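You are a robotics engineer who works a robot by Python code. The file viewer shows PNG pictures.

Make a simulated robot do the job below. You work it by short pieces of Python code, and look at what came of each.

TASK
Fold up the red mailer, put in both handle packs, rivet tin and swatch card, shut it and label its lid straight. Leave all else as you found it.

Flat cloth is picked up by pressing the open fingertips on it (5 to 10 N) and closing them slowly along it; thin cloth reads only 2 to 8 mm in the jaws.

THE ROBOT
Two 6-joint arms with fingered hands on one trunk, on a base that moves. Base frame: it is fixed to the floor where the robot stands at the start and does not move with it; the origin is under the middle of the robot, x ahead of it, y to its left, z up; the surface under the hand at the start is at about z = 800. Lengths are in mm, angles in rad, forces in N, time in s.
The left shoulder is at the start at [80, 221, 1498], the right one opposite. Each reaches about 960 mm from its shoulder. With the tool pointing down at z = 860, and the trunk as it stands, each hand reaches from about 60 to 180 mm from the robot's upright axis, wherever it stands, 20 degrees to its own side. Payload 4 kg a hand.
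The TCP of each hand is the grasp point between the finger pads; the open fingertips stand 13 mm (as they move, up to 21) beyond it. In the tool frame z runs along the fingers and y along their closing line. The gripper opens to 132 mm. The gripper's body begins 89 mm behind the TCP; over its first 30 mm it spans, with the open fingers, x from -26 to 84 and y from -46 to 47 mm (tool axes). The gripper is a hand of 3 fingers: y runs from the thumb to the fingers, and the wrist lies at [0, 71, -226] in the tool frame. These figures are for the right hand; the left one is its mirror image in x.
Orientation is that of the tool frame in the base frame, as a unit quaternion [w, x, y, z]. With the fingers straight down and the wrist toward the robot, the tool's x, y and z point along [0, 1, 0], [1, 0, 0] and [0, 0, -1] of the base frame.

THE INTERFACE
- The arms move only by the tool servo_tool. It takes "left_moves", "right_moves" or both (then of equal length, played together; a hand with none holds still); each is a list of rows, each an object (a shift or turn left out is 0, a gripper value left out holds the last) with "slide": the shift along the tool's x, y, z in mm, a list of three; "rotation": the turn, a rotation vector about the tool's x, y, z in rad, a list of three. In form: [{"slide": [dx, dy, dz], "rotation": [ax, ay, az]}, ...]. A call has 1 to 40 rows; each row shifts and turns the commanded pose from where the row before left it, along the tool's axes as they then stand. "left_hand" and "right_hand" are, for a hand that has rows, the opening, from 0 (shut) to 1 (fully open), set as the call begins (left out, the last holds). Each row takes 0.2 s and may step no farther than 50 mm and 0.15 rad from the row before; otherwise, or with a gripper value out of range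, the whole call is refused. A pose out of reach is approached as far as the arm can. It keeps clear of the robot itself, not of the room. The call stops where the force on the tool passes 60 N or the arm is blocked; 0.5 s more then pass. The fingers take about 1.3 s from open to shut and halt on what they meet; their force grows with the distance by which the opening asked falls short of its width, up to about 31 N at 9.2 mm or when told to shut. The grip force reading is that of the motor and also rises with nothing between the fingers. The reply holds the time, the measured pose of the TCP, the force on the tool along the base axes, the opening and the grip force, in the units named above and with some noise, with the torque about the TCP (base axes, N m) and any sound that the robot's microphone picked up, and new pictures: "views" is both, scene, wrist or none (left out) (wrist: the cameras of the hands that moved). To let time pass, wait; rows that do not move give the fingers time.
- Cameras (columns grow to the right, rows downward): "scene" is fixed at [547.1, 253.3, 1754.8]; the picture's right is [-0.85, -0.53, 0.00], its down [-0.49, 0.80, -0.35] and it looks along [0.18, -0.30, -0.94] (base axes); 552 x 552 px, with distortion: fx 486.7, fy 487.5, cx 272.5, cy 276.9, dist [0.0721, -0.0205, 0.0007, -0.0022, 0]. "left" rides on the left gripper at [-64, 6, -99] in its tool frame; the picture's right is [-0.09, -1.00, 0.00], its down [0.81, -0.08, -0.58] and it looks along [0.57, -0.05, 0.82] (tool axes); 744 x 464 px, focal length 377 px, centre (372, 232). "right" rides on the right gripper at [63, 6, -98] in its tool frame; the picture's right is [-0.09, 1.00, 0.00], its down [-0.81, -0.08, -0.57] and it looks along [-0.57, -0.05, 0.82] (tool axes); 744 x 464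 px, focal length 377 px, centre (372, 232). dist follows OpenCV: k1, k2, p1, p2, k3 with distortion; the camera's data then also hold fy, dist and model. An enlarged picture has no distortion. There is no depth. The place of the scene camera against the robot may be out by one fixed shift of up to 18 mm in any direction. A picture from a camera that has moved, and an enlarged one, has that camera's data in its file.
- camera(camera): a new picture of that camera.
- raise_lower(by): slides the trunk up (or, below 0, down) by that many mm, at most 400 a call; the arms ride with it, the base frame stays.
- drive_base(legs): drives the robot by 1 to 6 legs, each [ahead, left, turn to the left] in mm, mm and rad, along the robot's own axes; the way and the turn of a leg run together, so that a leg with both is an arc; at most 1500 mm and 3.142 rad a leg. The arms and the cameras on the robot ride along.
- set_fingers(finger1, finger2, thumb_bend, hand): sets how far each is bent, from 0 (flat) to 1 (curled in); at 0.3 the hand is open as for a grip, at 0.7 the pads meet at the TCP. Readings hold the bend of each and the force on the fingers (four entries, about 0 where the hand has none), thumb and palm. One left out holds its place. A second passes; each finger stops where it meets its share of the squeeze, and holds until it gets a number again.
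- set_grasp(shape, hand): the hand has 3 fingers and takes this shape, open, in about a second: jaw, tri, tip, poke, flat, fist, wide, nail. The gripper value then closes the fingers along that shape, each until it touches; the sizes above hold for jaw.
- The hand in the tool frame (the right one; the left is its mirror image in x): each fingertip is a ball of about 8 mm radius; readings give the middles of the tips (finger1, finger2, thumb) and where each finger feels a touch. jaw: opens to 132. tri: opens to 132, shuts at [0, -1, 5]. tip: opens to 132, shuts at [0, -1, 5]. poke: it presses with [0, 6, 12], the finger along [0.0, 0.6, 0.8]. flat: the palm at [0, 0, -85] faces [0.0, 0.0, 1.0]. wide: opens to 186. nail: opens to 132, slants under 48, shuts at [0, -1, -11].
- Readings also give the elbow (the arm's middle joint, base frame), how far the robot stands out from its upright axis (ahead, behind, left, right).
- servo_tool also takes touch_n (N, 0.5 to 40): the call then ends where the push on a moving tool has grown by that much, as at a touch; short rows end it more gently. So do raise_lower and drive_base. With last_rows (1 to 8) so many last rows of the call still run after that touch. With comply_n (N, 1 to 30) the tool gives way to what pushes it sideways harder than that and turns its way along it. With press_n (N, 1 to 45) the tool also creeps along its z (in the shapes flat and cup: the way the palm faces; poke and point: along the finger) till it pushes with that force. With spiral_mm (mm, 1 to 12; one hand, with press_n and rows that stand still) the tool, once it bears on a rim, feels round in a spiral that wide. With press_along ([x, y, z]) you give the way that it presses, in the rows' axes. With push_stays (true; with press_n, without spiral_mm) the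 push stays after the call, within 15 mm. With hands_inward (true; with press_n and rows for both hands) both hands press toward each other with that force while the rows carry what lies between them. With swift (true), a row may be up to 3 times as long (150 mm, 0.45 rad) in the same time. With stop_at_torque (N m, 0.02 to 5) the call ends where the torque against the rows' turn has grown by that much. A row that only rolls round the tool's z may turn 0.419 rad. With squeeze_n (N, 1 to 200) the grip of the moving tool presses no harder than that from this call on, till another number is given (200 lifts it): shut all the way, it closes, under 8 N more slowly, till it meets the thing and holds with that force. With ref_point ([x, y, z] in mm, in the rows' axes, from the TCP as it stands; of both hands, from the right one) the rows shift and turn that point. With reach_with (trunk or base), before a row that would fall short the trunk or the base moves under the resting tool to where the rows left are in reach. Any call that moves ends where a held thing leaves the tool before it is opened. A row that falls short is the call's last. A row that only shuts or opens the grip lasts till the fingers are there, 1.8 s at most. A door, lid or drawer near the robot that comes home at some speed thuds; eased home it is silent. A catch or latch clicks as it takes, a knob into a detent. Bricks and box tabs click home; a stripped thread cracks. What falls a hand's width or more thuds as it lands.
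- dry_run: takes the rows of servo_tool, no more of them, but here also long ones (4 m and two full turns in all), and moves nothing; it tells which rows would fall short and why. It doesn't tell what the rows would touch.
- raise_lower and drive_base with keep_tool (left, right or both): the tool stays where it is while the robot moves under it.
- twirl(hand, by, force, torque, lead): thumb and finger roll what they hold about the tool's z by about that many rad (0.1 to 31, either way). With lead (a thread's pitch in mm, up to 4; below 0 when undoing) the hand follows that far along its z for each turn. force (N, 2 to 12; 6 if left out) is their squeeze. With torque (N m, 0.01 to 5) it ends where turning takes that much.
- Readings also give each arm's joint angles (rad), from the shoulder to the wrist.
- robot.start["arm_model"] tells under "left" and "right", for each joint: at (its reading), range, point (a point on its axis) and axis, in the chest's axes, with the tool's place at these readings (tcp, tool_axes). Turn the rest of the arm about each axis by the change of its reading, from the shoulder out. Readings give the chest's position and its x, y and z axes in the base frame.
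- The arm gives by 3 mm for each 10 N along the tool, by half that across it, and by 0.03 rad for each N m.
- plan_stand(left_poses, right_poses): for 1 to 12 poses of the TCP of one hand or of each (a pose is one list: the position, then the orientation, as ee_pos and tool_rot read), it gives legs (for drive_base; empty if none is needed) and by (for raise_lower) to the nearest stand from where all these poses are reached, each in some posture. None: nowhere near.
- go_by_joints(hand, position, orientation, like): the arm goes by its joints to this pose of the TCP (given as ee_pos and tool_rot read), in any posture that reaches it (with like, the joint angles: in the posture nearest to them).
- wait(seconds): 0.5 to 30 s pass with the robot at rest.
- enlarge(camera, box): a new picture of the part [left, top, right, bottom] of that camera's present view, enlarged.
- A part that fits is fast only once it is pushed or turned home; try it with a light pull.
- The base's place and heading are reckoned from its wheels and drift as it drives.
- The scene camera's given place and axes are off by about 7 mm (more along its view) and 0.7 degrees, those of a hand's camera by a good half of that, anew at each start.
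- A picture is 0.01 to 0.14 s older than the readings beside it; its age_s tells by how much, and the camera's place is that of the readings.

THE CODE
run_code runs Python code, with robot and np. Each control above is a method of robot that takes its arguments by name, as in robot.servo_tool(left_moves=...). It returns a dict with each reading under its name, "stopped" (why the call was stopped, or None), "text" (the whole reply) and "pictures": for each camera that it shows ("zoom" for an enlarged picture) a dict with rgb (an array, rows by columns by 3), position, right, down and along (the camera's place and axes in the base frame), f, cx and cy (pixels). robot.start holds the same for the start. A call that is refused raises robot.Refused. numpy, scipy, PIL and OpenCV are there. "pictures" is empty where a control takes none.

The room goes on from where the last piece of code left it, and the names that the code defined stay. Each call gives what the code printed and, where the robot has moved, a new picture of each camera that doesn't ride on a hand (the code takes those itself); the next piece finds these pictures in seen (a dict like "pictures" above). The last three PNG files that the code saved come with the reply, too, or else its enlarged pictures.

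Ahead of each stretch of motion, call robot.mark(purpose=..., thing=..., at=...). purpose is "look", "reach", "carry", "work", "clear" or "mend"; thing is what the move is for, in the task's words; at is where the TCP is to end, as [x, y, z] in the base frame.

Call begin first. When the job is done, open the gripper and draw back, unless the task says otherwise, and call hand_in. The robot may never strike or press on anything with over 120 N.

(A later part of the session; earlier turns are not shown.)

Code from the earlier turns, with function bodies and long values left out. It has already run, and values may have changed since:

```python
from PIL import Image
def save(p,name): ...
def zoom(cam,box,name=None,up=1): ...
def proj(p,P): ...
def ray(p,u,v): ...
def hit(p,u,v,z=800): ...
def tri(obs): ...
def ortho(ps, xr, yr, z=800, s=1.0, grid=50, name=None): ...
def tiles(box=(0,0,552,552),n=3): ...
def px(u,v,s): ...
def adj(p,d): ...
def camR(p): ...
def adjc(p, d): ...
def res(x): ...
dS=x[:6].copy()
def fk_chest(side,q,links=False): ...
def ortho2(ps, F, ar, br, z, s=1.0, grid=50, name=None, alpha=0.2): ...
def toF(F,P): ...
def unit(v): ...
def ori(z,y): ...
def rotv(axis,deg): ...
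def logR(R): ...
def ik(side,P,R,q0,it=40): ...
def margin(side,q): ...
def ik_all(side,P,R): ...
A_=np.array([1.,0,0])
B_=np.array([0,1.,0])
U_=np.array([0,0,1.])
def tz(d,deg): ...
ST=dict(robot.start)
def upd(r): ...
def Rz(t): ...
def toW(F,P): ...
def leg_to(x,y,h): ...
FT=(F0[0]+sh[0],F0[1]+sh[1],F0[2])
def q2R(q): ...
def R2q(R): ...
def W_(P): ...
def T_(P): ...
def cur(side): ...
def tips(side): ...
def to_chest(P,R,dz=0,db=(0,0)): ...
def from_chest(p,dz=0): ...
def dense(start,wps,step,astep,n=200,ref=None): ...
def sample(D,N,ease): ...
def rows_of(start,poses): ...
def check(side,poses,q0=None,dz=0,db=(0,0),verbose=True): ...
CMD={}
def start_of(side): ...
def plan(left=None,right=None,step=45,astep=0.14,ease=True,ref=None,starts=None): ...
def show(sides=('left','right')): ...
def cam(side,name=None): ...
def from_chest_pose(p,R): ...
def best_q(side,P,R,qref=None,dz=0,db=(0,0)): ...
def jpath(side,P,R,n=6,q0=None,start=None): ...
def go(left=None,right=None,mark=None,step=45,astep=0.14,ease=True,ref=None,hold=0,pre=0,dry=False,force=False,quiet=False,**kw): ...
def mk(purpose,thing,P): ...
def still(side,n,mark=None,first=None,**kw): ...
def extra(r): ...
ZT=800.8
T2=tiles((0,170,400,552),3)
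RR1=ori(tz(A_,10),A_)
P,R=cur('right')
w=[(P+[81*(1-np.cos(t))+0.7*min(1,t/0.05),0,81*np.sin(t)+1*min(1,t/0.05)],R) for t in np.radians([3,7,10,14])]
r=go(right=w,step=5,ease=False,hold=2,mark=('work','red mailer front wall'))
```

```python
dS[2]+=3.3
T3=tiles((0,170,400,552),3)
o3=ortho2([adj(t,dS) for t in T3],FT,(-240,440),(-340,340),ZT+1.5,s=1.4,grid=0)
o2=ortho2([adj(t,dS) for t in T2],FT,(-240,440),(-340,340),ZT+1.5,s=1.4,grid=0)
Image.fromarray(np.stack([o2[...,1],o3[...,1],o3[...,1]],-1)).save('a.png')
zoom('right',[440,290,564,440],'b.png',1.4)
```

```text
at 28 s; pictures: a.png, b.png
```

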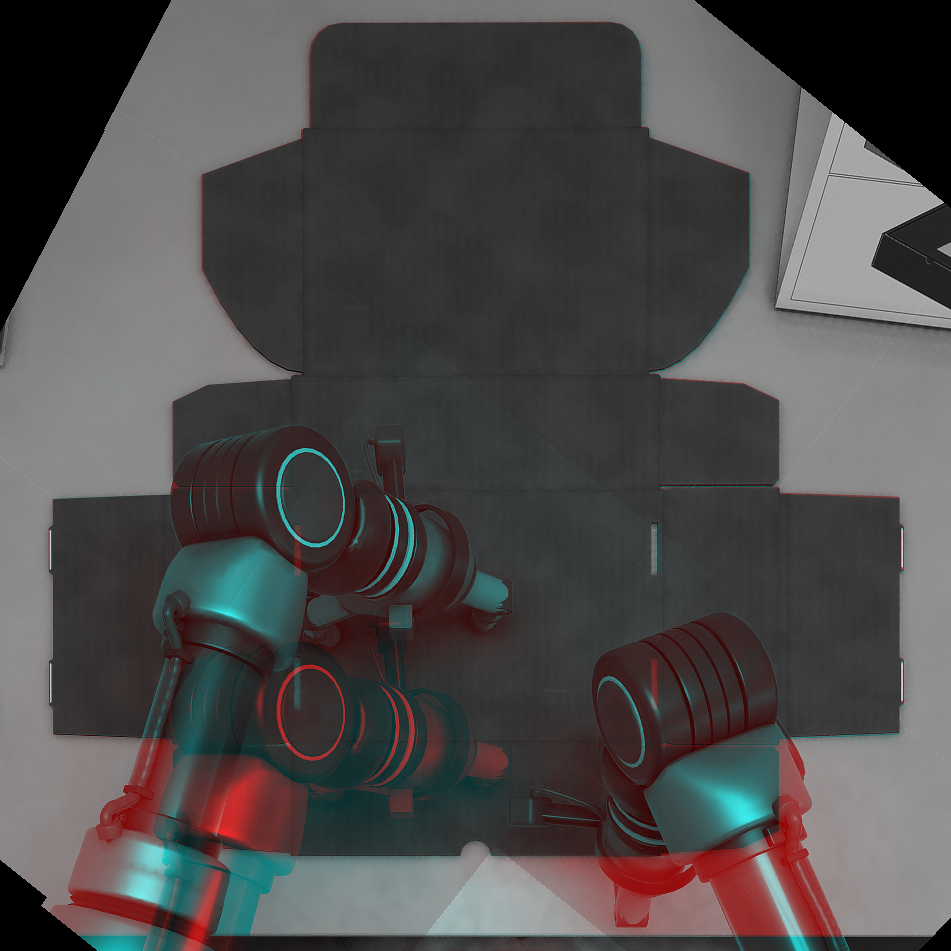

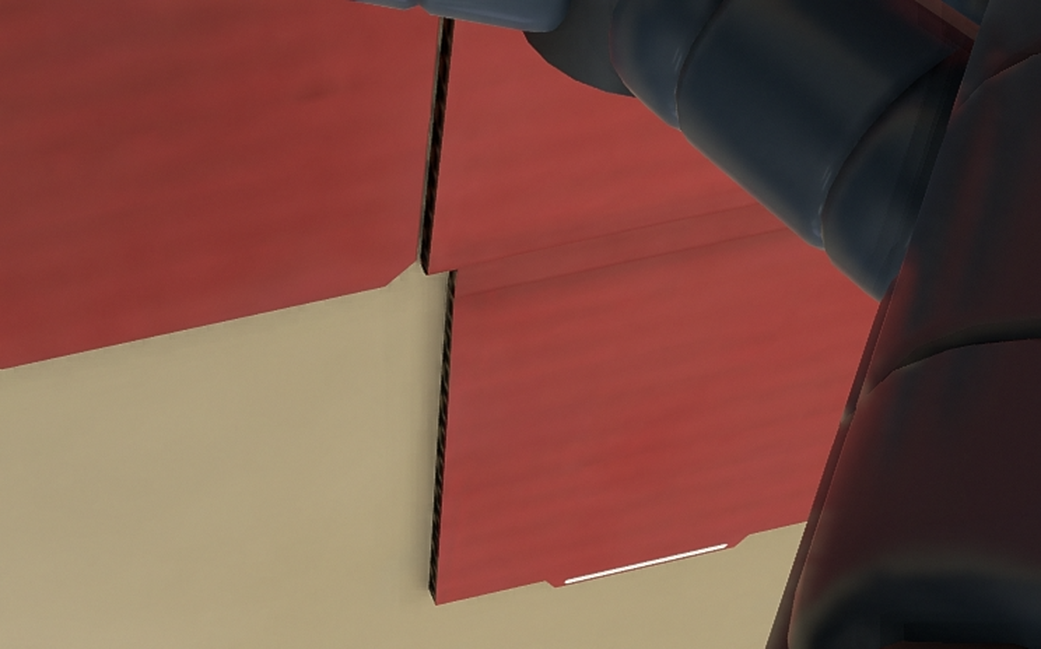

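```python
def tipP(c,R,t): return (np.array(c,float)-R@np.array(t,float),R)
mk('work','red mailer',cur('left')[0])
still('left',3,press_n=20,push_stays=True)
TH=np.array([-0.7,-74.9,5.1]); R12=ori(tz(A_,12),A_)
go(right=[((-128,-75,50),R12),tipP((-187,-45,30),R12,TH)],step=12,right_hand=1.0,hold=2,mark=('mend','red mailer front wall'))
TH=np.array(ST['right_fingertips'][2]); print(TH)
go(right=[tipP((-187,-45,11),R12,TH)],step=10,quiet=True)
dn=list(R12.T@-U_)
r=still('right',3,press_n=3,press_along=dn); print(ST['right_fingertips'])
Rp=cam('right','a.png')
```

```text
>> None ['left_touch: [[-11.1, 57.3, 13.7], [12.1, 56.6, 13.3], [0.2, -60.8, 13.4]]']
left: P[-3.1 50.2 15.1] z[ 0.    0.01 -1.  ] y[-0.01  1.    0.01] F[-2.9  0.2 21.8] w92.2 gf0.0 ff[2.6, 10.7, 0.0, 0.0, 8.3, 0.0] tips[[8.7, 103.8, 10.3], [-14.9, 104.8, 9.9], [-3.2, -4.3, 11.4]]
  right err [-0.5  0.3 -0.6] [-0.2 -0.5  0. ]
 >> None ['left_touch: [[-10.0, 56.8, 13.8], [12.5, 56.8, 13.8], [-0.6, -60.5, 13.3]]']
right: P[-115.3  -44.    50. ] z[ 0.22 -0.   -0.98] y[0.98 0.   0.22] F[ 0.7  0.6 -0.2] w131.6 gf0.0 ff[0.1, 0.0, 0.2, 0.0, 0.1, 0.0] tips[[-42.8, -31.8, 60.8], [-41.2, -55.9, 61.6], [-187.2, -44.3, 29.2]]
[ -0.2 -74.7   4.8]
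 >> None ['left_touch: [[-11.0, 57.9, 13.6], [12.1, 57.1, 13.8], [0.7, -61.0, 12.9]]']
 >> None ['left_touch: [[-11.4, 56.9, 13.5], [12.3, 57.2, 14.2], [-0.1, -60.7, 12.4]]']
right: P[-115.1  -44.7   29.6] z[ 0.22 -0.   -0.98] y[0.98 0.   0.22] F[-0.5 -0.1 -0.5] w131.6 gf0.2 ff[0.0, 0.0, 0.0, 0.1, 0.0, 0.0] tips[[-42.5, -32.4, 40.4], [-40.9, -56.5, 41.2], [-187.0, -45.0, 8.8]]
[[12.1, 73.2, 5.1], [-12.0, 74.9, 4.7], [-0.2, -74.7, 4.8]]
at 34 s; pictures: scene, a.png
```

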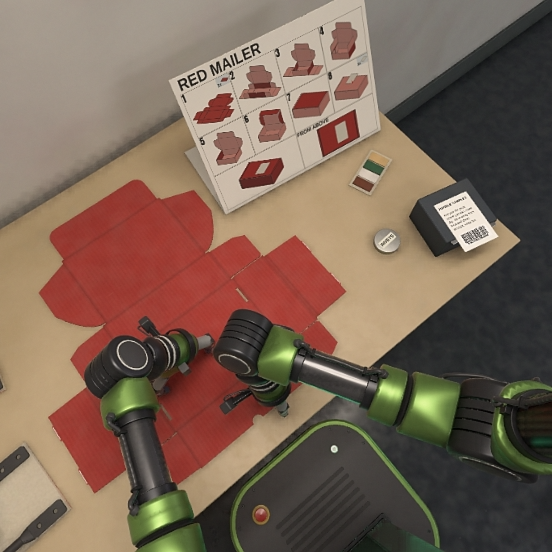

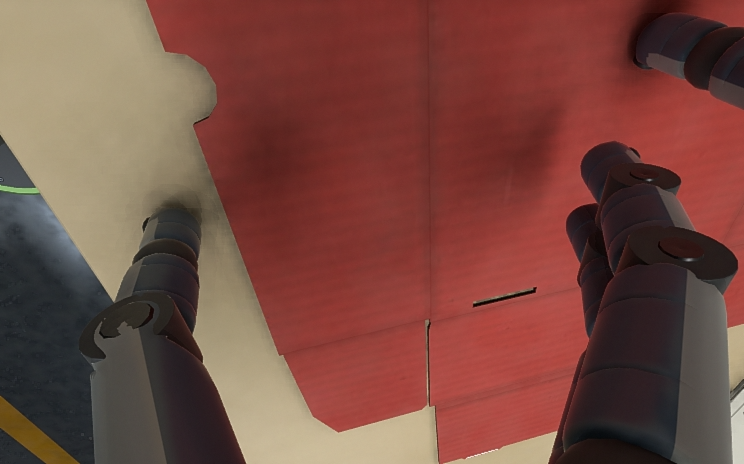

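```python
P,R=cur('right')
r=go(right=[(P+[10,0,-1],R)],step=2.5,ease=False,hold=2,press_n=2,press_along=dn,mark=('work','red mailer front wall'))
print(Rz(-FT[2])@ST['right_mean force'],ST['right_fingertips']); show(['left'])
```

```text
right err [-1.3  0.6 -2. ] [0.1 0.3 0. ]
 >> None ['left_touch: [[-11.3, 57.0, 13.5], [12.0, 56.7, 14.6], [1.4, -60.9, 13.8]]', 'right_touch: [-, -, [-0.6, -77.2, 11.2]]']
right: P[-106.4  -44.1   26.6] z[ 0.21 -0.   -0.98] y[0.98 0.   0.21] F[-0.5  0.3  3.2] w131.8 gf0.1 ff[0.1, 0.0, 0.1, 0.0, 2.7, 0.0] tips[[-33.8, -31.9, 37.0], [-32.2, -56.0, 37.8], [-179.9, -44.4, 7.0]]
[-0.937  0.038  2.44 ] [[12.1, 73.2, 5.1], [-12.0, 74.9, 4.7], [-0.2, -76.0, 3.7]]
left: P[-3.  49.9 15.1] z[ 0.    0.01 -1.  ] y[-0.01  1.    0.01] F[-2.6 -0.6 20.4] w92.6 gf0.1 ff[4.6, 8.3, 0.1, 0.1, 6.9, 0.0] tips[[8.8, 103.6, 10.5], [-14.8, 104.5, 10.2], [-3.1, -4.5, 11.1]]
at 36 s; pictures: scene
```

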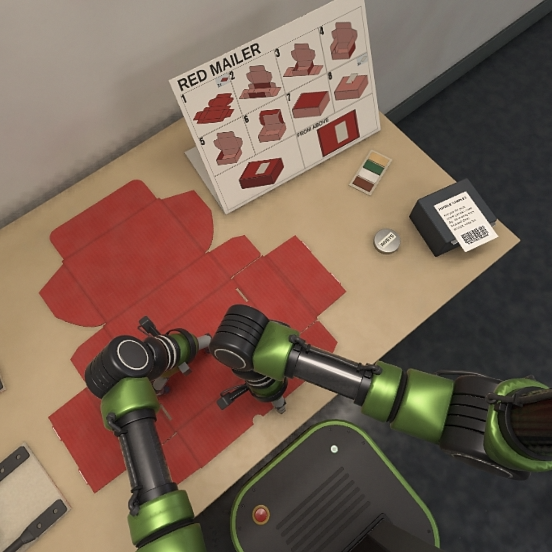

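```python
def mf(side): 
    return (Rz(-FT[2])@np.array(ST.get(side+'_mean force') or ST[side+'_ft_force'])).round(2)
def touch(side,r):
    P,R=cur(side); return [None if t is None else ((P+R@np.array(t)).round(1).tolist(),(R@(np.array(t)-c)).round(1).tolist()) for t,c in zip(r.get(side+'_touch') or [],ST[side+'_fingertips'])]
P,R=cur('right')
r=go(right=[(P+[6,0,0.2],R)],step=2,ease=False,hold=2,mark=('work','red mailer front wall'))
print(mf('right'),ST['right_fingertips'],touch('right',r)); show(['left'])
zoom('right',[100,150,280,262],'a.png',1.2)
```

```text
right err [-1.1  0.5 -0.2] [-0. -0.  0.]
 >> None ['left_touch: [[-10.9, 56.6, 14.0], [11.0, 56.9, 13.6], [-0.3, -61.5, 13.3]]', 'right_touch: [-, -, [0.1, -71.4, 10.1]]']
right: P[-101.5  -43.6   26.6] z[ 0.21 -0.   -0.98] y[0.98 0.   0.21] F[-4.3  0.1  1.3] w131.8 gf0.1 ff[0.0, 0.0, 0.0, 0.0, 3.2, 0.0] tips[[-28.8, -31.4, 37.0], [-27.2, -55.5, 37.8], [-175.0, -44.0, 7.0]]
[-2.73  0.07  1.23] [[12.1, 73.2, 5.1], [-12.0, 74.9, 4.7], [-0.2, -76.0, 3.7]] [None, None, ([-169.1, -43.7, 1.7], [5.8, 0.3, -5.3])]
left: P[-2.9 50.  15.3] z[ 0.  0. -1.] y[-0.01  1.    0.  ] F[-1.7 -0.2 19.6] w94.0 gf0.0 ff[2.7, 8.9, 0.0, 0.1, 8.2, 0.0] tips[[8.9, 103.6, 10.4], [-14.7, 104.5, 10.0], [-2.9, -4.4, 9.7]]
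at 37 s; pictures: scene, a.png
```

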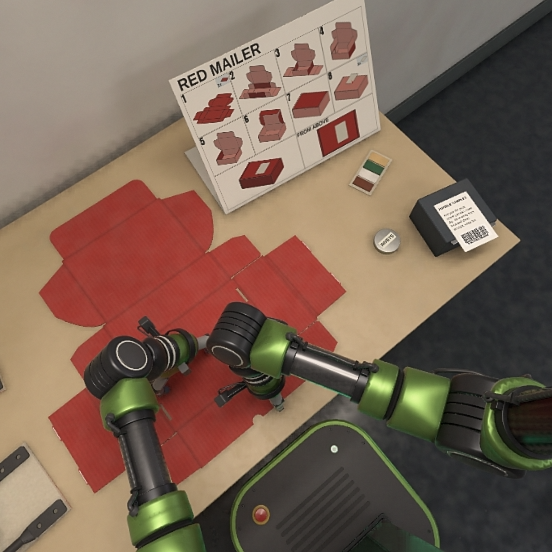

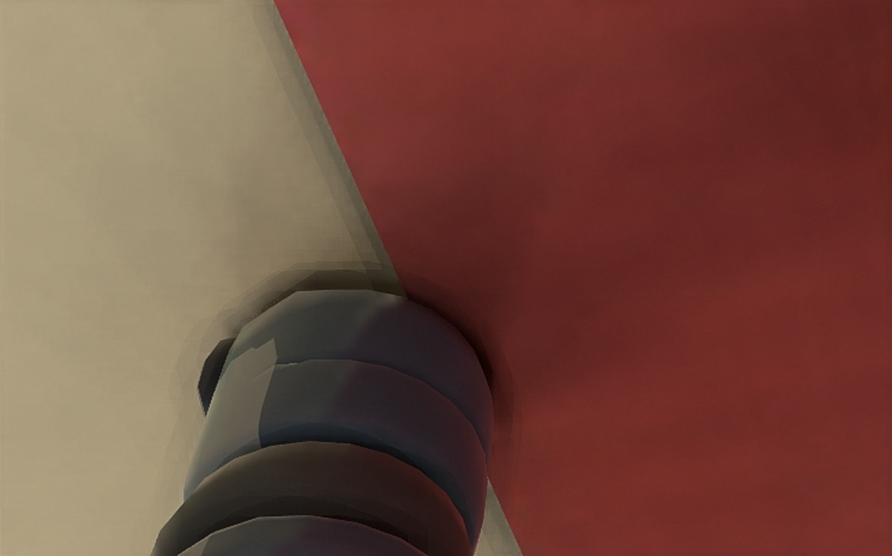

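```python
P,R=start_of('right'); TH=np.array(ST['right_fingertips'][2]); C0=P+R@TH; R0f=R.copy()
def flick(C0,R0,d,L,rho,th,pre,e0=-42,rb=7.9):
    # d: unit horizontal direction from the edge to the crease
    d=np.array(d,float); e=np.radians(e0); t=np.radians(th)
    E=C0+rb*(np.cos(e)*d+np.sin(e)*U_)+L*((1-np.cos(t))*d+np.sin(t)*U_)+pre*(np.cos(t)*d-np.sin(t)*U_)
    e2=np.radians(e0+rho)
    return E-rb*(np.cos(e2)*d+np.sin(e2)*U_), rotv(np.cross(d,U_),rho)@R0
w=[tipP(*flick(C0,R0f,A_,81,rho,th,pre),TH) for rho,th,pre in[(0,0,1.0),(10,1.5,1.5),(20,3.8,1.5),(30,7,1.5),(33,15,1.5)]]
r=go(right=w,step=7,astep=0.06,ease=False,ref=TH,hold=2,mark=('work','red mailer front wall'))
print(mf('right'),ST['right_fingertips'],touch('right',r)); show(['left'])
Rp=cam('right','a.png'); Lp=cam('left','b.png')
```

```text
right err [1.9 0.9 0.2] [-0.1 -0.6 -0.4]
 >> None ['left_touch: [[-10.7, 57.4, 14.2], [12.0, 57.5, 13.9], [1.0, -61.6, 12.2]]']
right: P[-118.7  -43.2   80.4] z[ 0.72 -0.01 -0.7 ] y[ 0.7  -0.    0.72] F[0.6 0.4 0.1] w131.6 gf0.1 ff[0.0, 0.1, 0.1, 0.0, 0.0, 0.1] tips[[-63.8, -31.3, 129.2], [-63.1, -55.4, 130.8], [-167.9, -43.5, 24.4]]
[ 0.31 -0.08  0.37] [[12.1, 73.2, 5.1], [-12.0, 74.9, 4.7], [-0.5, -74.4, 3.9]] []
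left: P[-3.  50.4 16.4] z[ 0.    0.01 -1.  ] y[-0.01  1.    0.01] F[-3.1 -0.7 19.5] w90.9 gf0.1 ff[5.1, 7.9, 0.0, 0.1, 5.6, 0.0] tips[[8.9, 104.0, 11.9], [-15.2, 105.8, 11.8], [-2.6, -4.7, 12.2]]
at 40 s; pictures: scene, a.png, b.png
```

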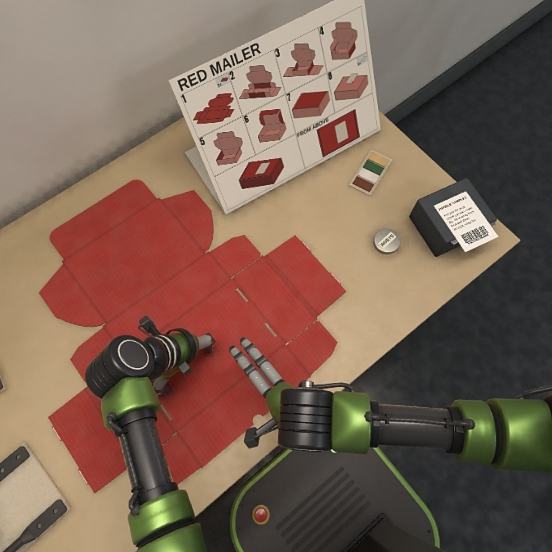

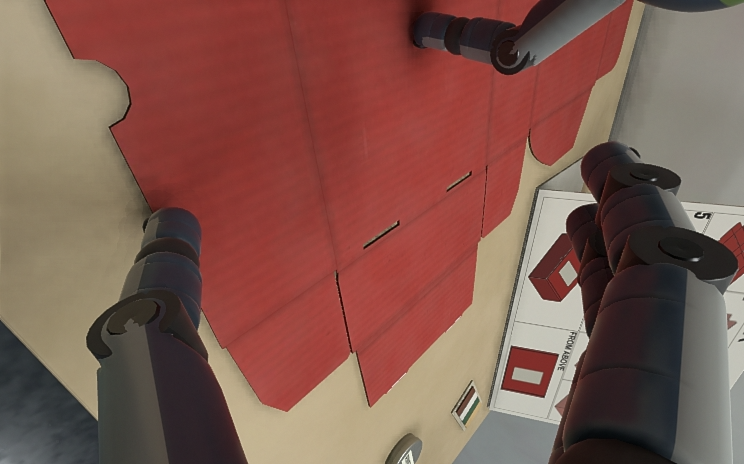

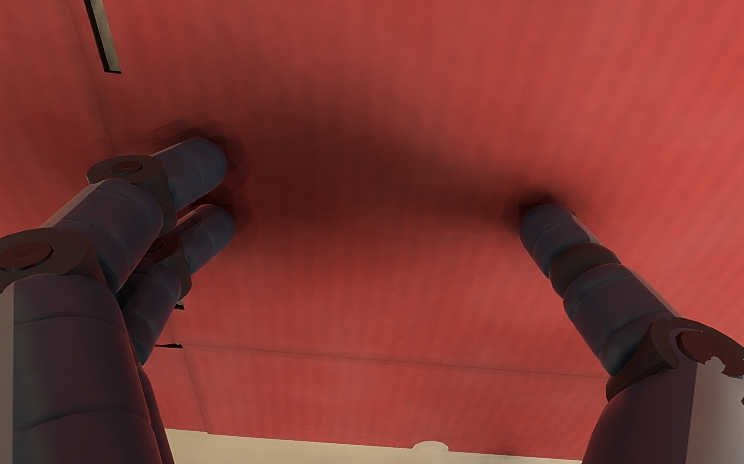

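```python
zoom('scene',[215,325,275,385],'a.png',1.5)
zoom('right',[390,0,514,77],'b.png',1.3)
zoom('left',[490,170,614,247],'c.png',1.3)
```

```text
at 40 s; pictures: a.png, b.png, c.png
```

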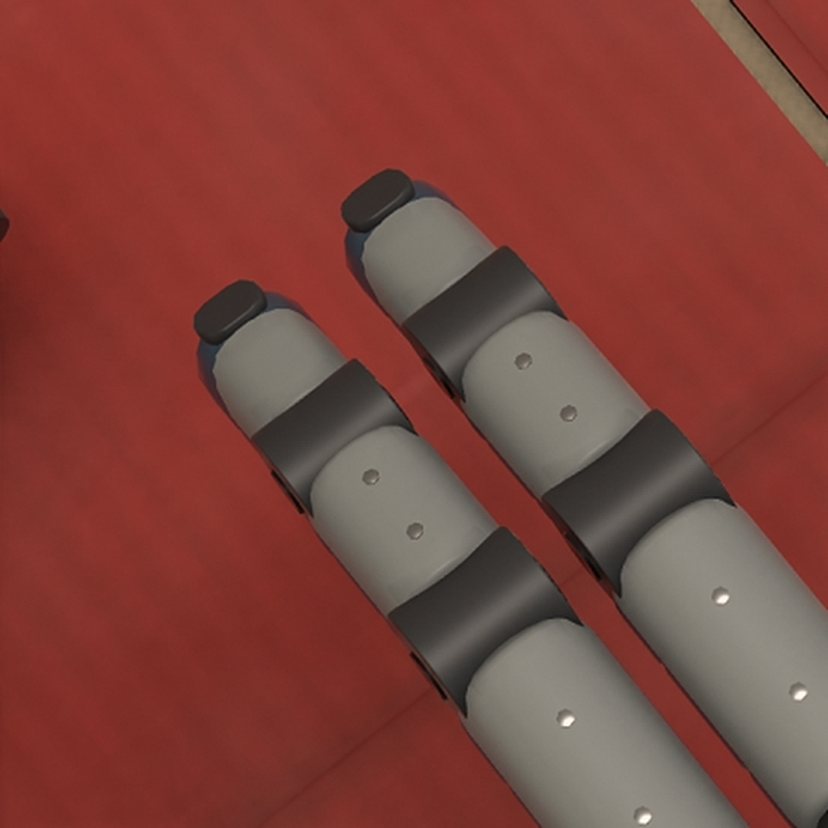

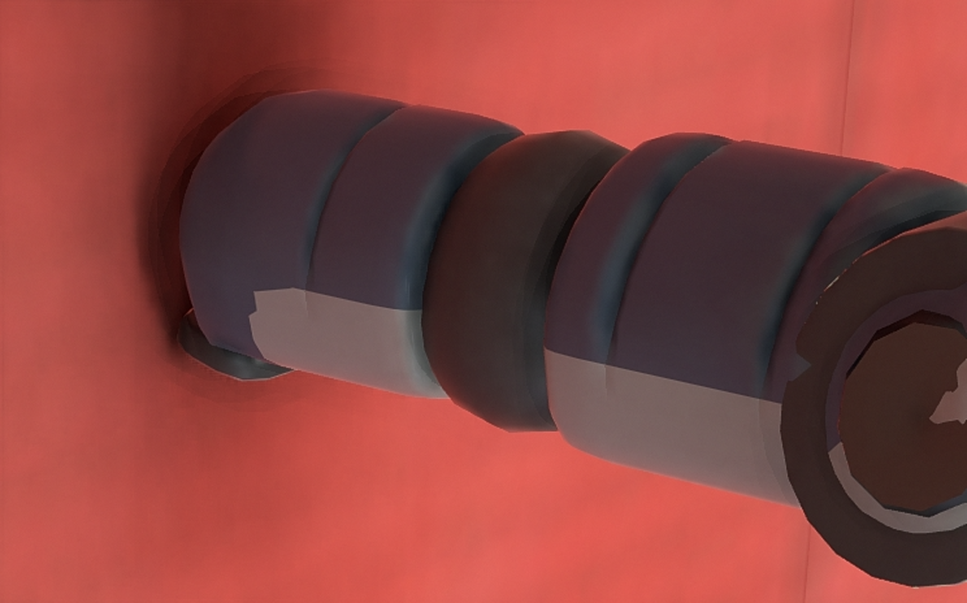

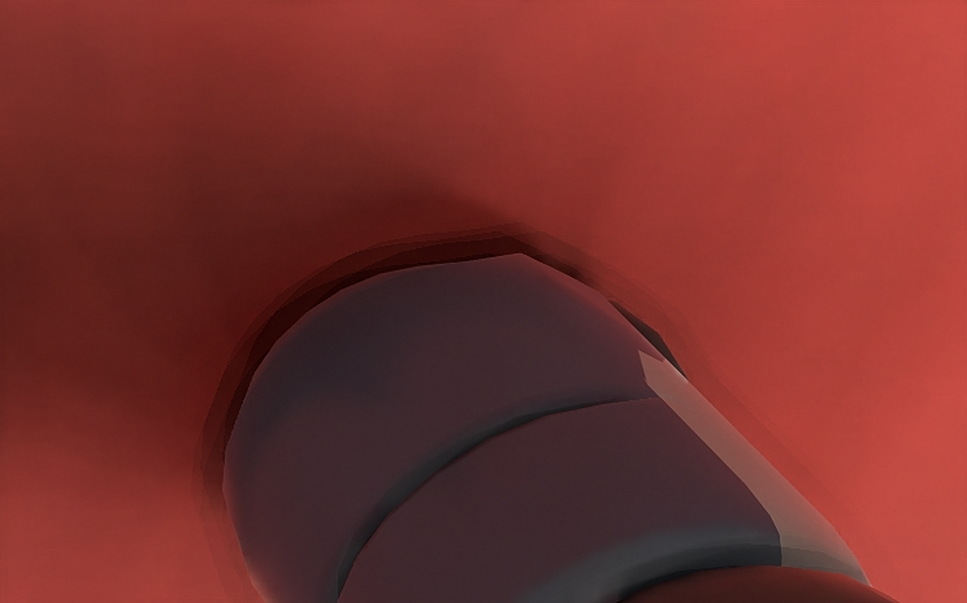

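```python
def yawed(yaw,tilt,d): # tool down, y at 'yaw' deg from +a (ccw), then tilted so that z leans toward d
    R=ori(-U_,Rz(np.radians(yaw))@A_); return rotv(np.cross(d,U_),tilt)@R
FG=np.array([0,24,-11.2])
RF=yawed(-180,10,A_)
w=[((-135,-65,85),yawed(-35,30,A_)),((-160,-75,65),yawed(-90,15,A_)),((-165,-60,40),yawed(-140,10,A_)),tipP((-186,-45,22),RF,FG)]
go(right=w,dry=True)
go(right=w,right_hand=0.25,mark=('mend','red mailer front wall'),astep=0.145)
print(ST['right_fingertips'],ST['right_joint angles'])
Rp=cam('right','a.png')
```

```text
right: n=25 ik err 531.2 margin 0.00 jump 0.30 q_end [-0.98 -0.24  0.    1.74 -0.8  -1.08  3.  ]
DRY ['right hand would fall short: row 20, 21, 22, 23, 24, 25 (row 20: joint 6 at its end (1 is at the shoulder); short by 5.0 mm and 0.122 rad; another posture of the arm reaches the last pose; with reach_with the robot looks for a place from which the rows are in reach)']
NOT MOVED ['right hand would fall short: row 19, 20, 21, 22, 23, 24 (row 19: joint 6 at its end (1 is at the shoulder); short by 6.0 mm and 0.14 rad; another posture of the arm reaches the last pose; with reach_with the robot looks for a place from which the rows are in reach)']
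Traceback (most recent call last):
  File "code33", line 8, in <module>
    go(right=w,right_hand=0.25,mark=('mend','red mailer front wall'),astep=0.145)
    ~~^^^^^^^^^^^^^^^^^^^^^^^^^^^^^^^^^^^^^^^^^^^^^^^^^^^^^^^^^^^^^^^^^^^^^^^^^^^
  File "code17", line 10, in go
    if not dry: raise RuntimeError('unreachable')
                ^^^^^^^^^^^^^^^^^^^^^^^^^^^^^^^^^
RuntimeError: unreachable
at 40 s; pictures: scene
```

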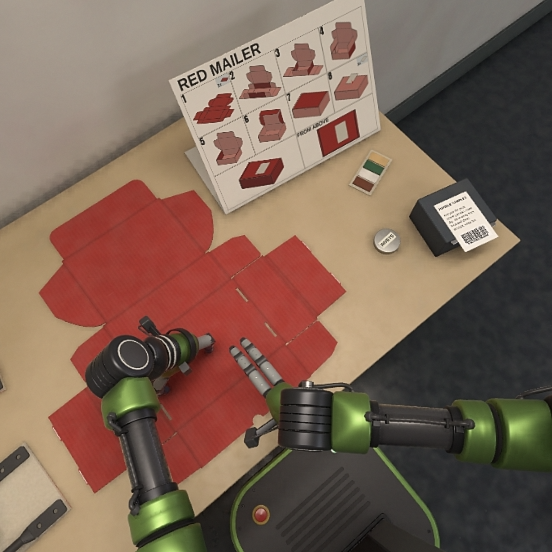

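```python
w=[((-140,-60,80),yawed(35,28,A_)),((-165,-65,60),yawed(90,14,A_)),((-165,-55,40),yawed(140,10,A_)),tipP((-186,-45,22),RF,FG)]
go(right=w,dry=True)
go(right=w,right_hand=0.25,mark=('mend','red mailer front wall'),astep=0.145)
print(ST['right_fingertips'],ST['right_joint angles'])
Rp=cam('right','a.png')
```

```text
right: n=25 ik err 2.6 margin 0.00 jump 0.13 q_end [-0.94 -0.4   0.    1.74 -0.86 -0.95 -1.82]
DRY ['every row is in reach']
  right err [1.6 1.7 0.3] [-0.2 -0.5 -0.2]
 >> None ['left_touch: [[-10.9, 56.7, 13.6], [11.6, 58.1, 14.0], [0.9, -61.4, 13.4]]']
right: P[-158.8  -43.3   15.4] z[ 0.18 -0.   -0.98] y[-0.98  0.   -0.18] F[-0.1  0.4 -0.3] w32.6 gf0.2 ff[0.1, 0.1, 0.1, 0.1, 0.0, 0.0] tips[[-185.2, -55.5, 20.9], [-184.4, -31.1, 21.6], [-135.3, -43.3, 30.4]]
[[12.3, 24.9, -10.2], [-12.1, 24.1, -10.8], [0.0, -25.8, -10.5]] [-0.96, -0.396, 0.0, 1.74, -0.881, -0.962, -1.798]
at 46 s; pictures: scene, a.png
```

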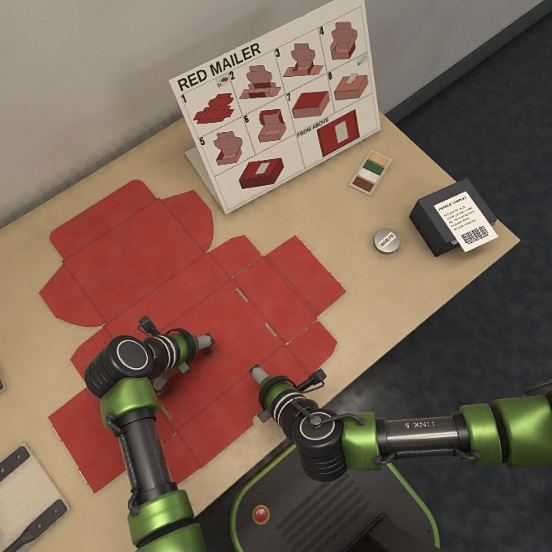

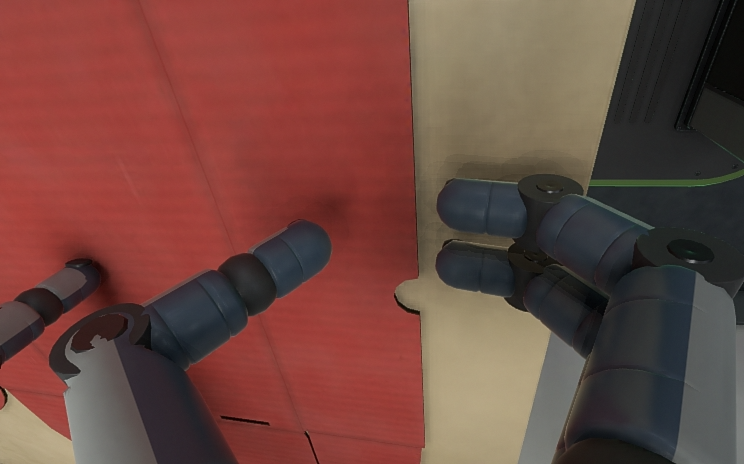

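```python
P,R=start_of('right'); dn=list(R.T@-U_)
r=go(right=[(P+[0,0,-13],R)],step=7,ease=False,hold=4,press_n=4,press_along=dn,mark=('reach','red mailer front wall'))
print(mf('right'),ST['right_fingertips'],touch('right',r))
P,R=cur('right')
r=go(right=[(P+[10,0,0],R)],step=2.5,ease=False,hold=2,press_n=4,press_along=dn,mark=('work','red mailer front wall'))
print(mf('right'),ST['right_fingertips'],touch('right',r))
zoom('right',[380,160,560,272],'a.png',1.3)
```

```text
right err [ 1.4 -0.1 -0.8] [ 0.1 -0.4  0.1]
 >> None ['left_touch: [[-8.8, 56.6, 13.9], [12.7, 58.6, 14.1], [0.5, -61.2, 12.9]]', 'right_touch: [[12.6, 26.0, -2.8], [-11.6, 25.0, -3.6], -]']
right: P[-159.   -45.1    1.3] z[ 0.18  0.   -0.98] y[-0.98 -0.   -0.18] F[-0.8 -0.3  6.6] w32.1 gf0.1 ff[3.0, 3.0, 0.0, 0.1, 0.0, 0.0] tips[[-184.4, -57.0, 7.6], [-184.7, -33.0, 7.6], [-135.5, -45.1, 16.3]]
[-0.56 -0.71  4.78] [[11.9, 23.9, -10.8], [-12.1, 24.1, -10.8], [0.0, -25.8, -10.5]] [([-185.1, -57.7, -0.6], [-0.6, -0.7, -8.2]), ([-184.3, -33.5, 0.4], [0.4, -0.5, -7.2]), None]
  right err [-0.1  0.8 -0.3] [-0.1  0.1 -0. ]
 >> None ['left_touch: [[-12.5, 57.0, 14.1], [11.9, 58.4, 14.3], [1.3, -61.2, 12.9]]', 'right_touch: [-, [-12.0, 24.3, -3.9], -]']
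right: P[-149.1  -44.3    1. ] z[ 0.18  0.   -0.98] y[-0.98 -0.   -0.18] F[-0.9  0.3  3.1] w32.9 gf0.0 ff[0.1, 2.7, 0.1, 0.0, 0.0, 0.0] tips[[-174.5, -56.3, 7.4], [-176.1, -32.1, 7.8], [-125.6, -44.3, 15.9]]
[-1.24 -0.41  3.43] [[11.9, 23.9, -10.8], [-12.3, 25.4, -11.5], [0.0, -25.8, -10.5]] [None, ([-173.7, -32.4, 0.5], [2.4, -0.3, -7.3]), None]
at 49 s; pictures: scene, a.png
```

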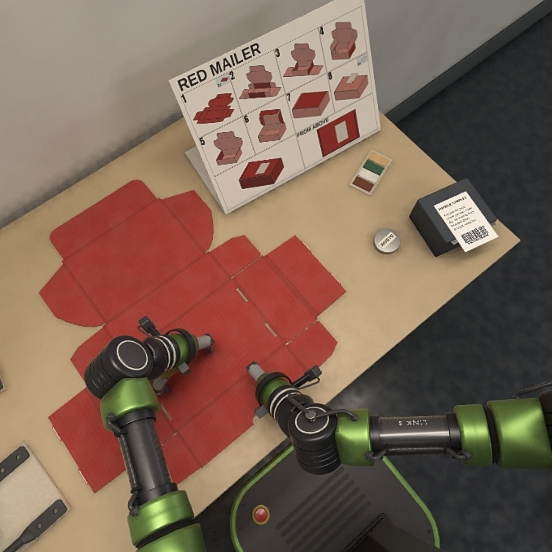

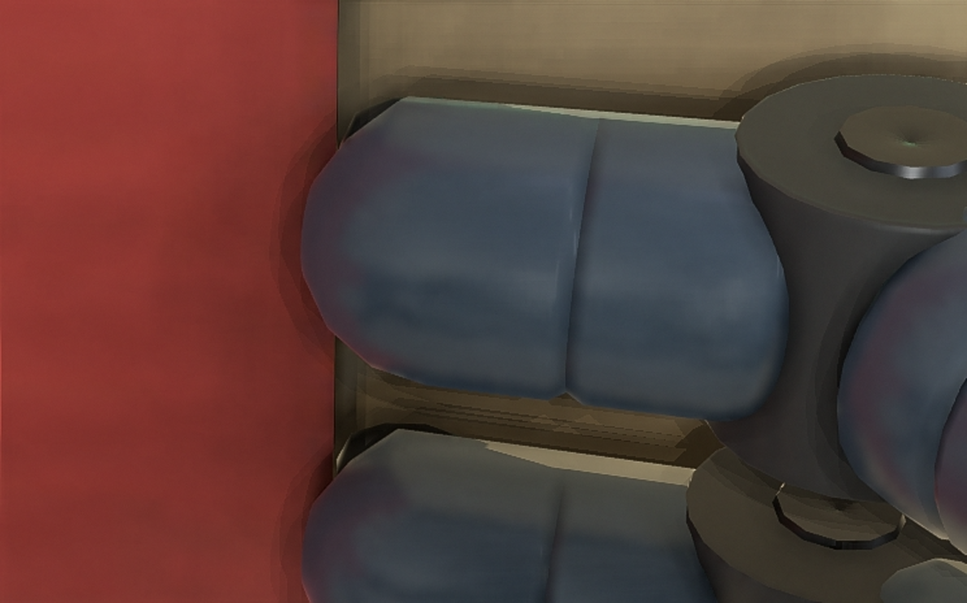

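```python
P,R=cur('right')
r=go(right=[(P+[3.5,0,0],R)],step=1.2,ease=False,hold=2,press_n=5,press_along=dn,mark=('work','red mailer front wall'))
print(mf('right'),ST['right_fingertips'],touch('right',r)); show(['left'])
zoom('right',[380,160,560,272],'a.png',1.3)
```

```text
right err [-1.  -0.5  0.3] [ 0.1  0.1 -0.2]
 >> None ['left_touch: [[-9.8, 57.0, 13.8], [12.8, 57.9, 13.8], [0.3, -60.9, 12.9]]', 'right_touch: [[10.8, 22.2, -3.5], [-12.1, 22.9, -4.2], -]']
right: P[-146.6  -44.8    1.3] z[ 0.18  0.   -0.98] y[-0.98  0.   -0.18] F[-8.4 -0.1  5.8] w33.0 gf0.1 ff[4.3, 5.4, 0.0, 0.1, 0.1, 0.0] tips[[-173.9, -56.9, 6.2], [-174.4, -33.0, 6.3], [-123.0, -44.8, 16.2]]
[-6.22  0.19  6.27] [[12.1, 26.0, -9.7], [-11.8, 26.5, -9.8], [0.0, -25.8, -10.5]] [([-169.1, -55.6, 0.8], [4.8, 1.3, -5.4]), ([-169.8, -32.7, 1.4], [4.5, 0.3, -4.9]), None]
left: P[-2.9 50.6 16.7] z[ 0.    0.01 -1.  ] y[-0.01  1.    0.01] F[-0.   0.3 19.3] w92.6 gf0.1 ff[5.9, 6.7, 0.0, 0.0, 5.9, 0.0] tips[[8.9, 104.2, 12.0], [-15.4, 104.0, 12.1], [-2.9, -3.5, 12.2]]
at 51 s; pictures: scene, a.png
```

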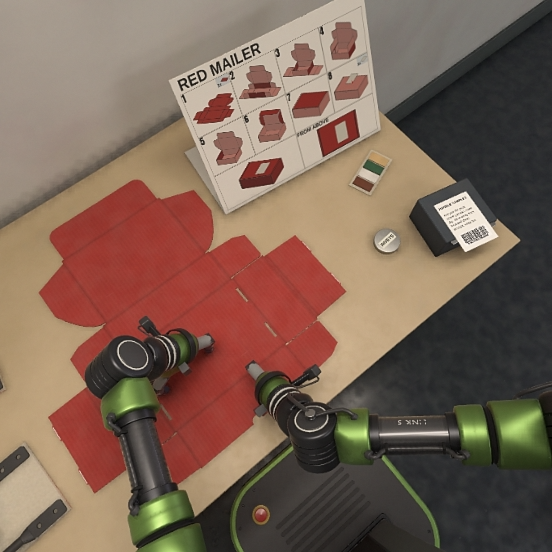

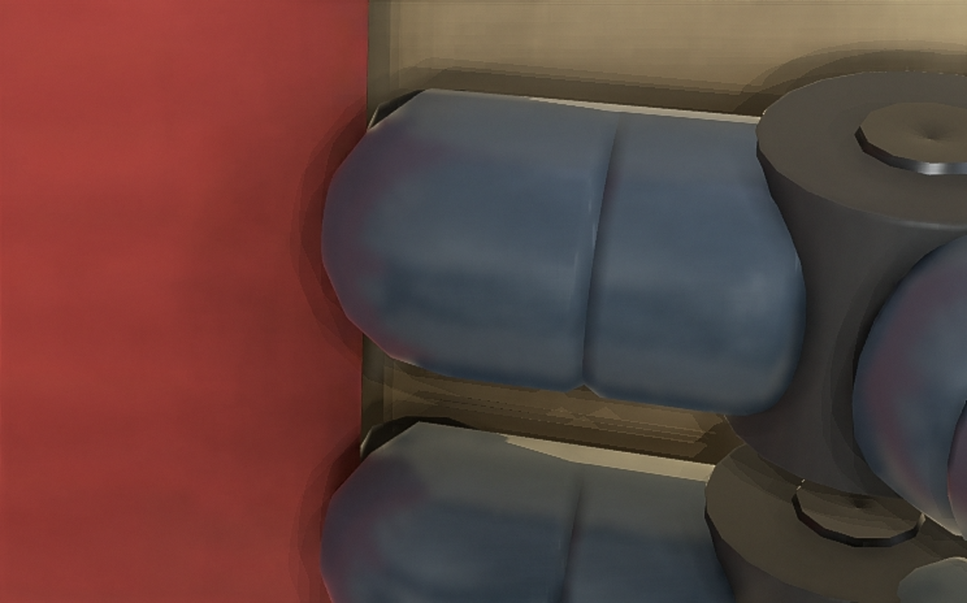

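```python
P,R=cur('right'); P0f=P.copy()
def arcpt(P0,d,L,th,pre=0,dz=0):
    t=np.radians(th); d=np.array(d,float)
    return P0+L*((1-np.cos(t))*d+np.sin(t)*U_)+pre*(np.cos(t)*d-np.sin(t)*U_)+[0,0,dz]
w=[(arcpt(P0f,A_,80,th,pre,dz),R) for th,pre,dz in[(0.5,0.5,1),(3,0.8,1.5),(8,1,1.5),(15,1,1.5)]]
r=go(right=w,step=4,ease=False,hold=2,mark=('work','red mailer front wall'))
print(mf('right'),ST['right_fingertips'],touch('right',r)); show(['left'])
Rp=cam('right','a.png'); Lp=cam('left','b.png')
```

```text
right err [ 1.6 -0.7 -2. ] [-0. -0. -0.]
 >> None ['left_touch: [[-10.6, 57.2, 13.6], [13.0, 57.8, 13.9], [1.6, -60.5, 13.2]]']
right: P[-141.2  -45.5   21.2] z[ 0.18  0.   -0.98] y[-0.98  0.   -0.18] F[ 0.5  0.3 -0.1] w31.9 gf0.1 ff[0.0, 0.0, 0.0, 0.1, 0.0, 0.0] tips[[-167.3, -57.5, 27.4], [-166.8, -33.7, 27.7], [-117.7, -45.5, 36.1]]
[-0.    0.06  0.23] [[12.1, 24.5, -10.7], [-11.7, 24.0, -10.9], [0.0, -25.8, -10.5]] []
left: P[-1.9 51.1 15.9] z[ 0.  0. -1.] y[-0.01  1.    0.  ] F[-0.3  1.7 19.7] w92.7 gf0.1 ff[2.5, 10.0, 0.0, 0.1, 7.0, 0.0] tips[[9.9, 104.7, 11.1], [-14.4, 104.4, 11.2], [-1.9, -3.0, 11.5]]
at 53 s; pictures: scene, a.png, b.png
```

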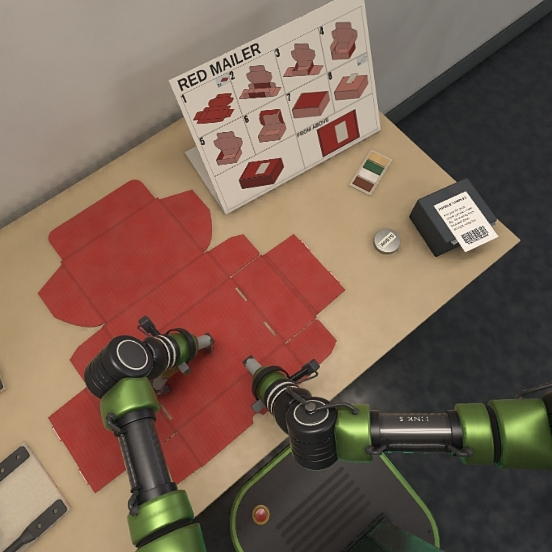

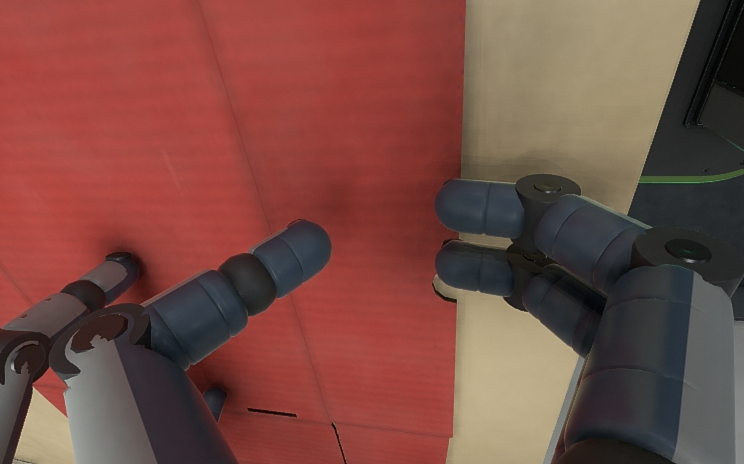

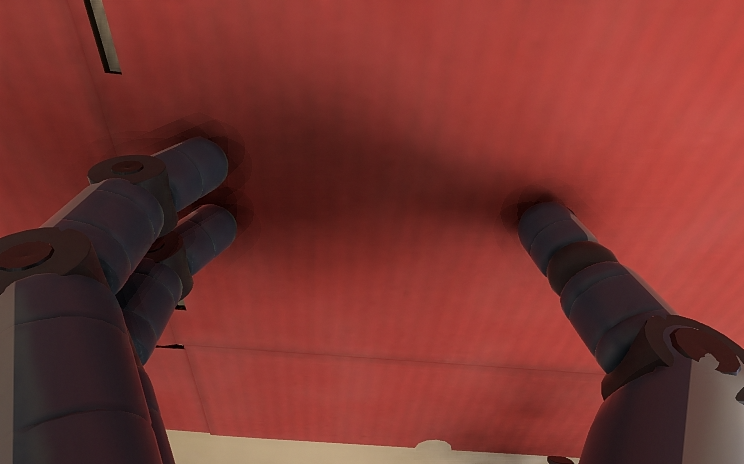

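```python
CMD.pop('left',None); P,R=cur('left'); R=ori(-U_,B_)
go(left=[(P+[8,-8,9],R),(P+[15,-15,3],R)],step=5,ease=False,left_hand=1.0,mark=('mend','red mailer'),quiet=True)
r=still('left',4,first=(0,0,3),press_n=10,push_stays=True); print(touch('left',r),ST['left_fingertips'])
```

```text
>> None ['left_touch: [[-12.0, 76.3, 10.4], [12.7, 76.2, 11.2], [-0.1, -75.0, 11.0]]']
 >> None ['left_touch: [[-11.6, 76.1, 11.2], [10.4, 74.8, 11.5], [0.1, -75.3, 10.2]]']
left: P[11.6 35.3 13.3] z[-0.  0. -1.] y[0. 1. 0.] F[-1.2  2.4 11.7] w131.3 gf0.0 ff[4.6, 3.3, 0.1, 0.0, 3.7, 0.1] tips[[23.6, 110.6, 7.5], [-0.7, 110.5, 8.6], [11.6, -39.1, 9.0]]
[([23.4, 111.4, 2.2], [-0.2, 0.8, -5.3]), ([1.4, 110.1, 1.9], [2.1, -0.4, -6.6]), ([11.3, -40.0, 3.0], [-0.2, -0.9, -6.0])] [[-11.8, 75.3, 5.9], [12.5, 75.2, 4.9], [-0.1, -74.4, 4.2]]
at 56 s; pictures: scene
```

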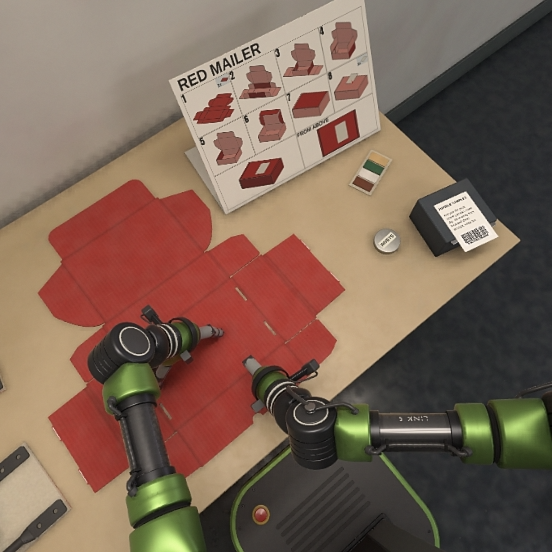

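```python
mk('work','red mailer',cur('left')[0]+[-176,0,0])
r=upd(robot.drive_base(legs=[[-176,0,0]])); CMD.clear(); extra(r); print(r['robot x, y, heading'],r.get('left_still pressing with')); show()
def smap(name='a.png',ar=(-380,320),br=(-380,380),z=1.5,s=1.2,box=(0,170,450,552),n=3,grid=50):
    T=tiles(box,n); T=[adj(t,dS) for t in T]; ortho2(T,FT,ar,br,ZT+z,s=s,name=name,grid=grid); return T
T4=smap(); Rp=cam('right','b.png')
```

```text
>> None ['left_touch: [[-12.0, 73.5, 10.5], [11.4, 75.6, 12.4], [-0.2, -75.3, 12.4]]']
[179.8, 363.8, -0.338] None
left: P[-160.6   35.6   13.3] z[-0. -0. -1.] y[ 0.  1. -0.] F[-0.3 -0.2 11.1] w131.3 gf0.0 ff[2.4, 5.2, 0.1, 0.0, 4.1, 0.0] tips[[-147.6, 108.3, 8.1], [-172.8, 108.6, 8.4], [-161.0, -39.3, 8.3]]
right: P[-313.4  -44.1   21.7] z[ 0.18  0.   -0.98] y[-0.98  0.   -0.18] F[0.4 1.1 0.6] w32.2 gf0.0 ff[0.0, 0.1, 0.0, 0.0, 0.0, 0.0] tips[[-339.4, -56.2, 27.9], [-339.0, -32.4, 28.2], [-289.9, -44.2, 36.6]]
at 59 s; pictures: scene, a.png, b.png
```

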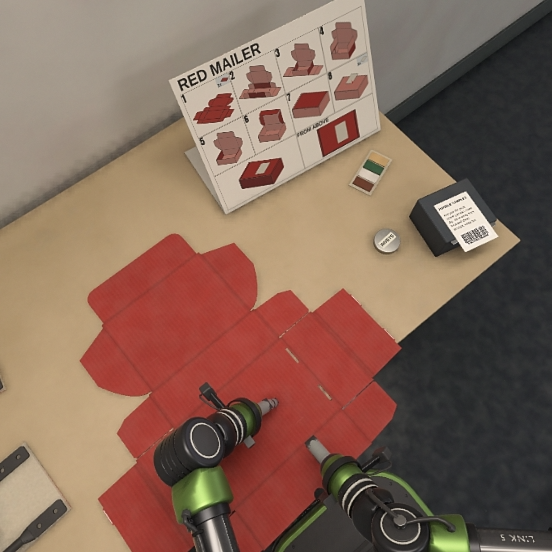

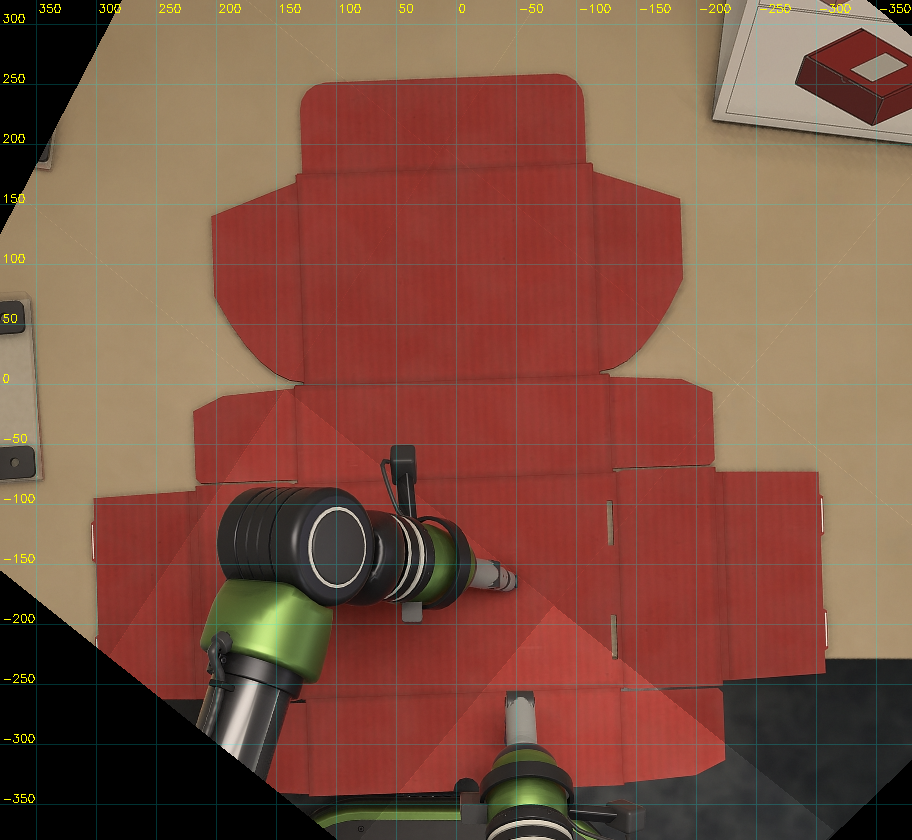

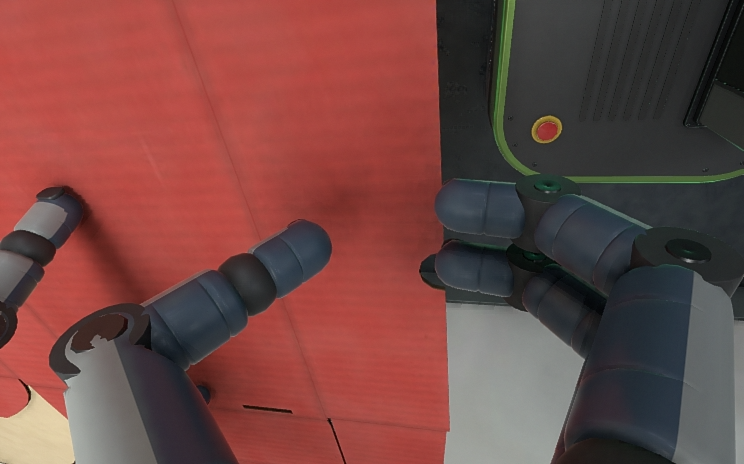

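```python
FTAB=FT
def setbox(a,b,deg):
    global FT
    p=toW(FTAB,(a,b,0)); FT=(p[0],p[1],FTAB[2]+np.radians(deg)); CMD.clear()
setbox(-168.3,-3.0,2.06); show()
RF=yawed(-180,35,A_); FG=np.array([0,41,3.])
def fw(th,r=67,b=-95,off=8.7):
    t=np.radians(th); return np.array([-90-r*np.cos(t)-off*np.sin(t),b,0.5+r*np.sin(t)-off*np.cos(t)])
w=[tipP((-192,-70,22),yawed(-180,24,A_),(0,34,-3)),tipP((-190,-92,-8),RF,FG),tipP((-178,-95,-18),RF,FG),tipP((-160,-95,-17),RF,FG)]
go(right=w,step=16,astep=0.12,right_hand=0.5,mark=('reach','red mailer front wall')); FG=np.mean(ST['right_fingertips'][:2],0); print(FG)
r=go(right=[tipP(fw(t),RF,FG) for t in(0,15,30,45)],step=14,hold=4,mark=('work','red mailer front wall')); print(mf('right'),touch('right',r))
Rp=cam('right','a.png'); Lp=cam('left','b.png')
```

```text
left: P[ 9.1 38.3 13.3] z[-0. -0. -1.] y[ 0.04  1.   -0.  ] F[-0.4 -0.2 11.1] w131.3 gf0.0 ff[2.4, 5.2, 0.1, 0.0, 4.1, 0.0] tips[[24.7, 110.5, 8.1], [-0.5, 111.7, 8.4], [6.0, -36.5, 8.3]]
right: P[-146.5  -35.9   21.7] z[ 0.18 -0.   -0.98] y[-0.98  0.04 -0.18] F[0.4 1.1 0.6] w32.2 gf0.0 ff[0.0, 0.1, 0.0, 0.0, 0.0, 0.0] tips[[-172.9, -47.0, 27.9], [-171.6, -23.3, 28.2], [-123.0, -36.8, 36.6]]
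  right err [-0.1 -1.4  0. ] [-0.2  0.2  0.1]
 >> None ['left_touch: [[-11.1, 74.2, 12.1], [10.4, 73.9, 11.6], [0.0, -75.1, 12.0]]']
right: P[-128.3  -96.4    9. ] z[ 0.57 -0.   -0.82] y[-0.82 -0.   -0.57] F[-0.  -0.6  0.6] w66.1 gf0.0 ff[0.0, 0.0, 0.1, 0.0, 0.0, 0.0] tips[[-161.5, -107.4, -15.2], [-160.8, -84.8, -15.4], [-94.4, -96.1, 32.4]]
[-0.4  40.85  1.2 ]
  right err [-2.5 -0.1 -0.1] [-0.2  0.1  0. ]
 >> None ['left_touch: [[-11.3, 74.2, 12.0], [13.9, 76.8, 10.5], [-0.3, -75.5, 11.3]]', 'right_touch: [[10.7, 35.8, -2.1], [-12.1, 35.9, -1.5], -]']
right: P[-113.2  -95.5   66. ] z[ 0.57 -0.   -0.82] y[-0.82 -0.   -0.57] F[-3.7 -1.9 -4.5] w66.0 gf0.1 ff[2.6, 2.7, 0.0, 0.1, 0.0, 0.0] tips[[-146.4, -106.6, 41.8], [-146.9, -83.3, 41.7], [-79.4, -95.2, 89.5]]
[-3.11 -0.97 -4.48] [([-143.8, -106.3, 47.3], [2.6, 0.2, 5.5]), ([-143.5, -83.5, 46.6], [3.4, -0.3, 4.9]), None]
at 64 s; pictures: scene, a.png, b.png
```

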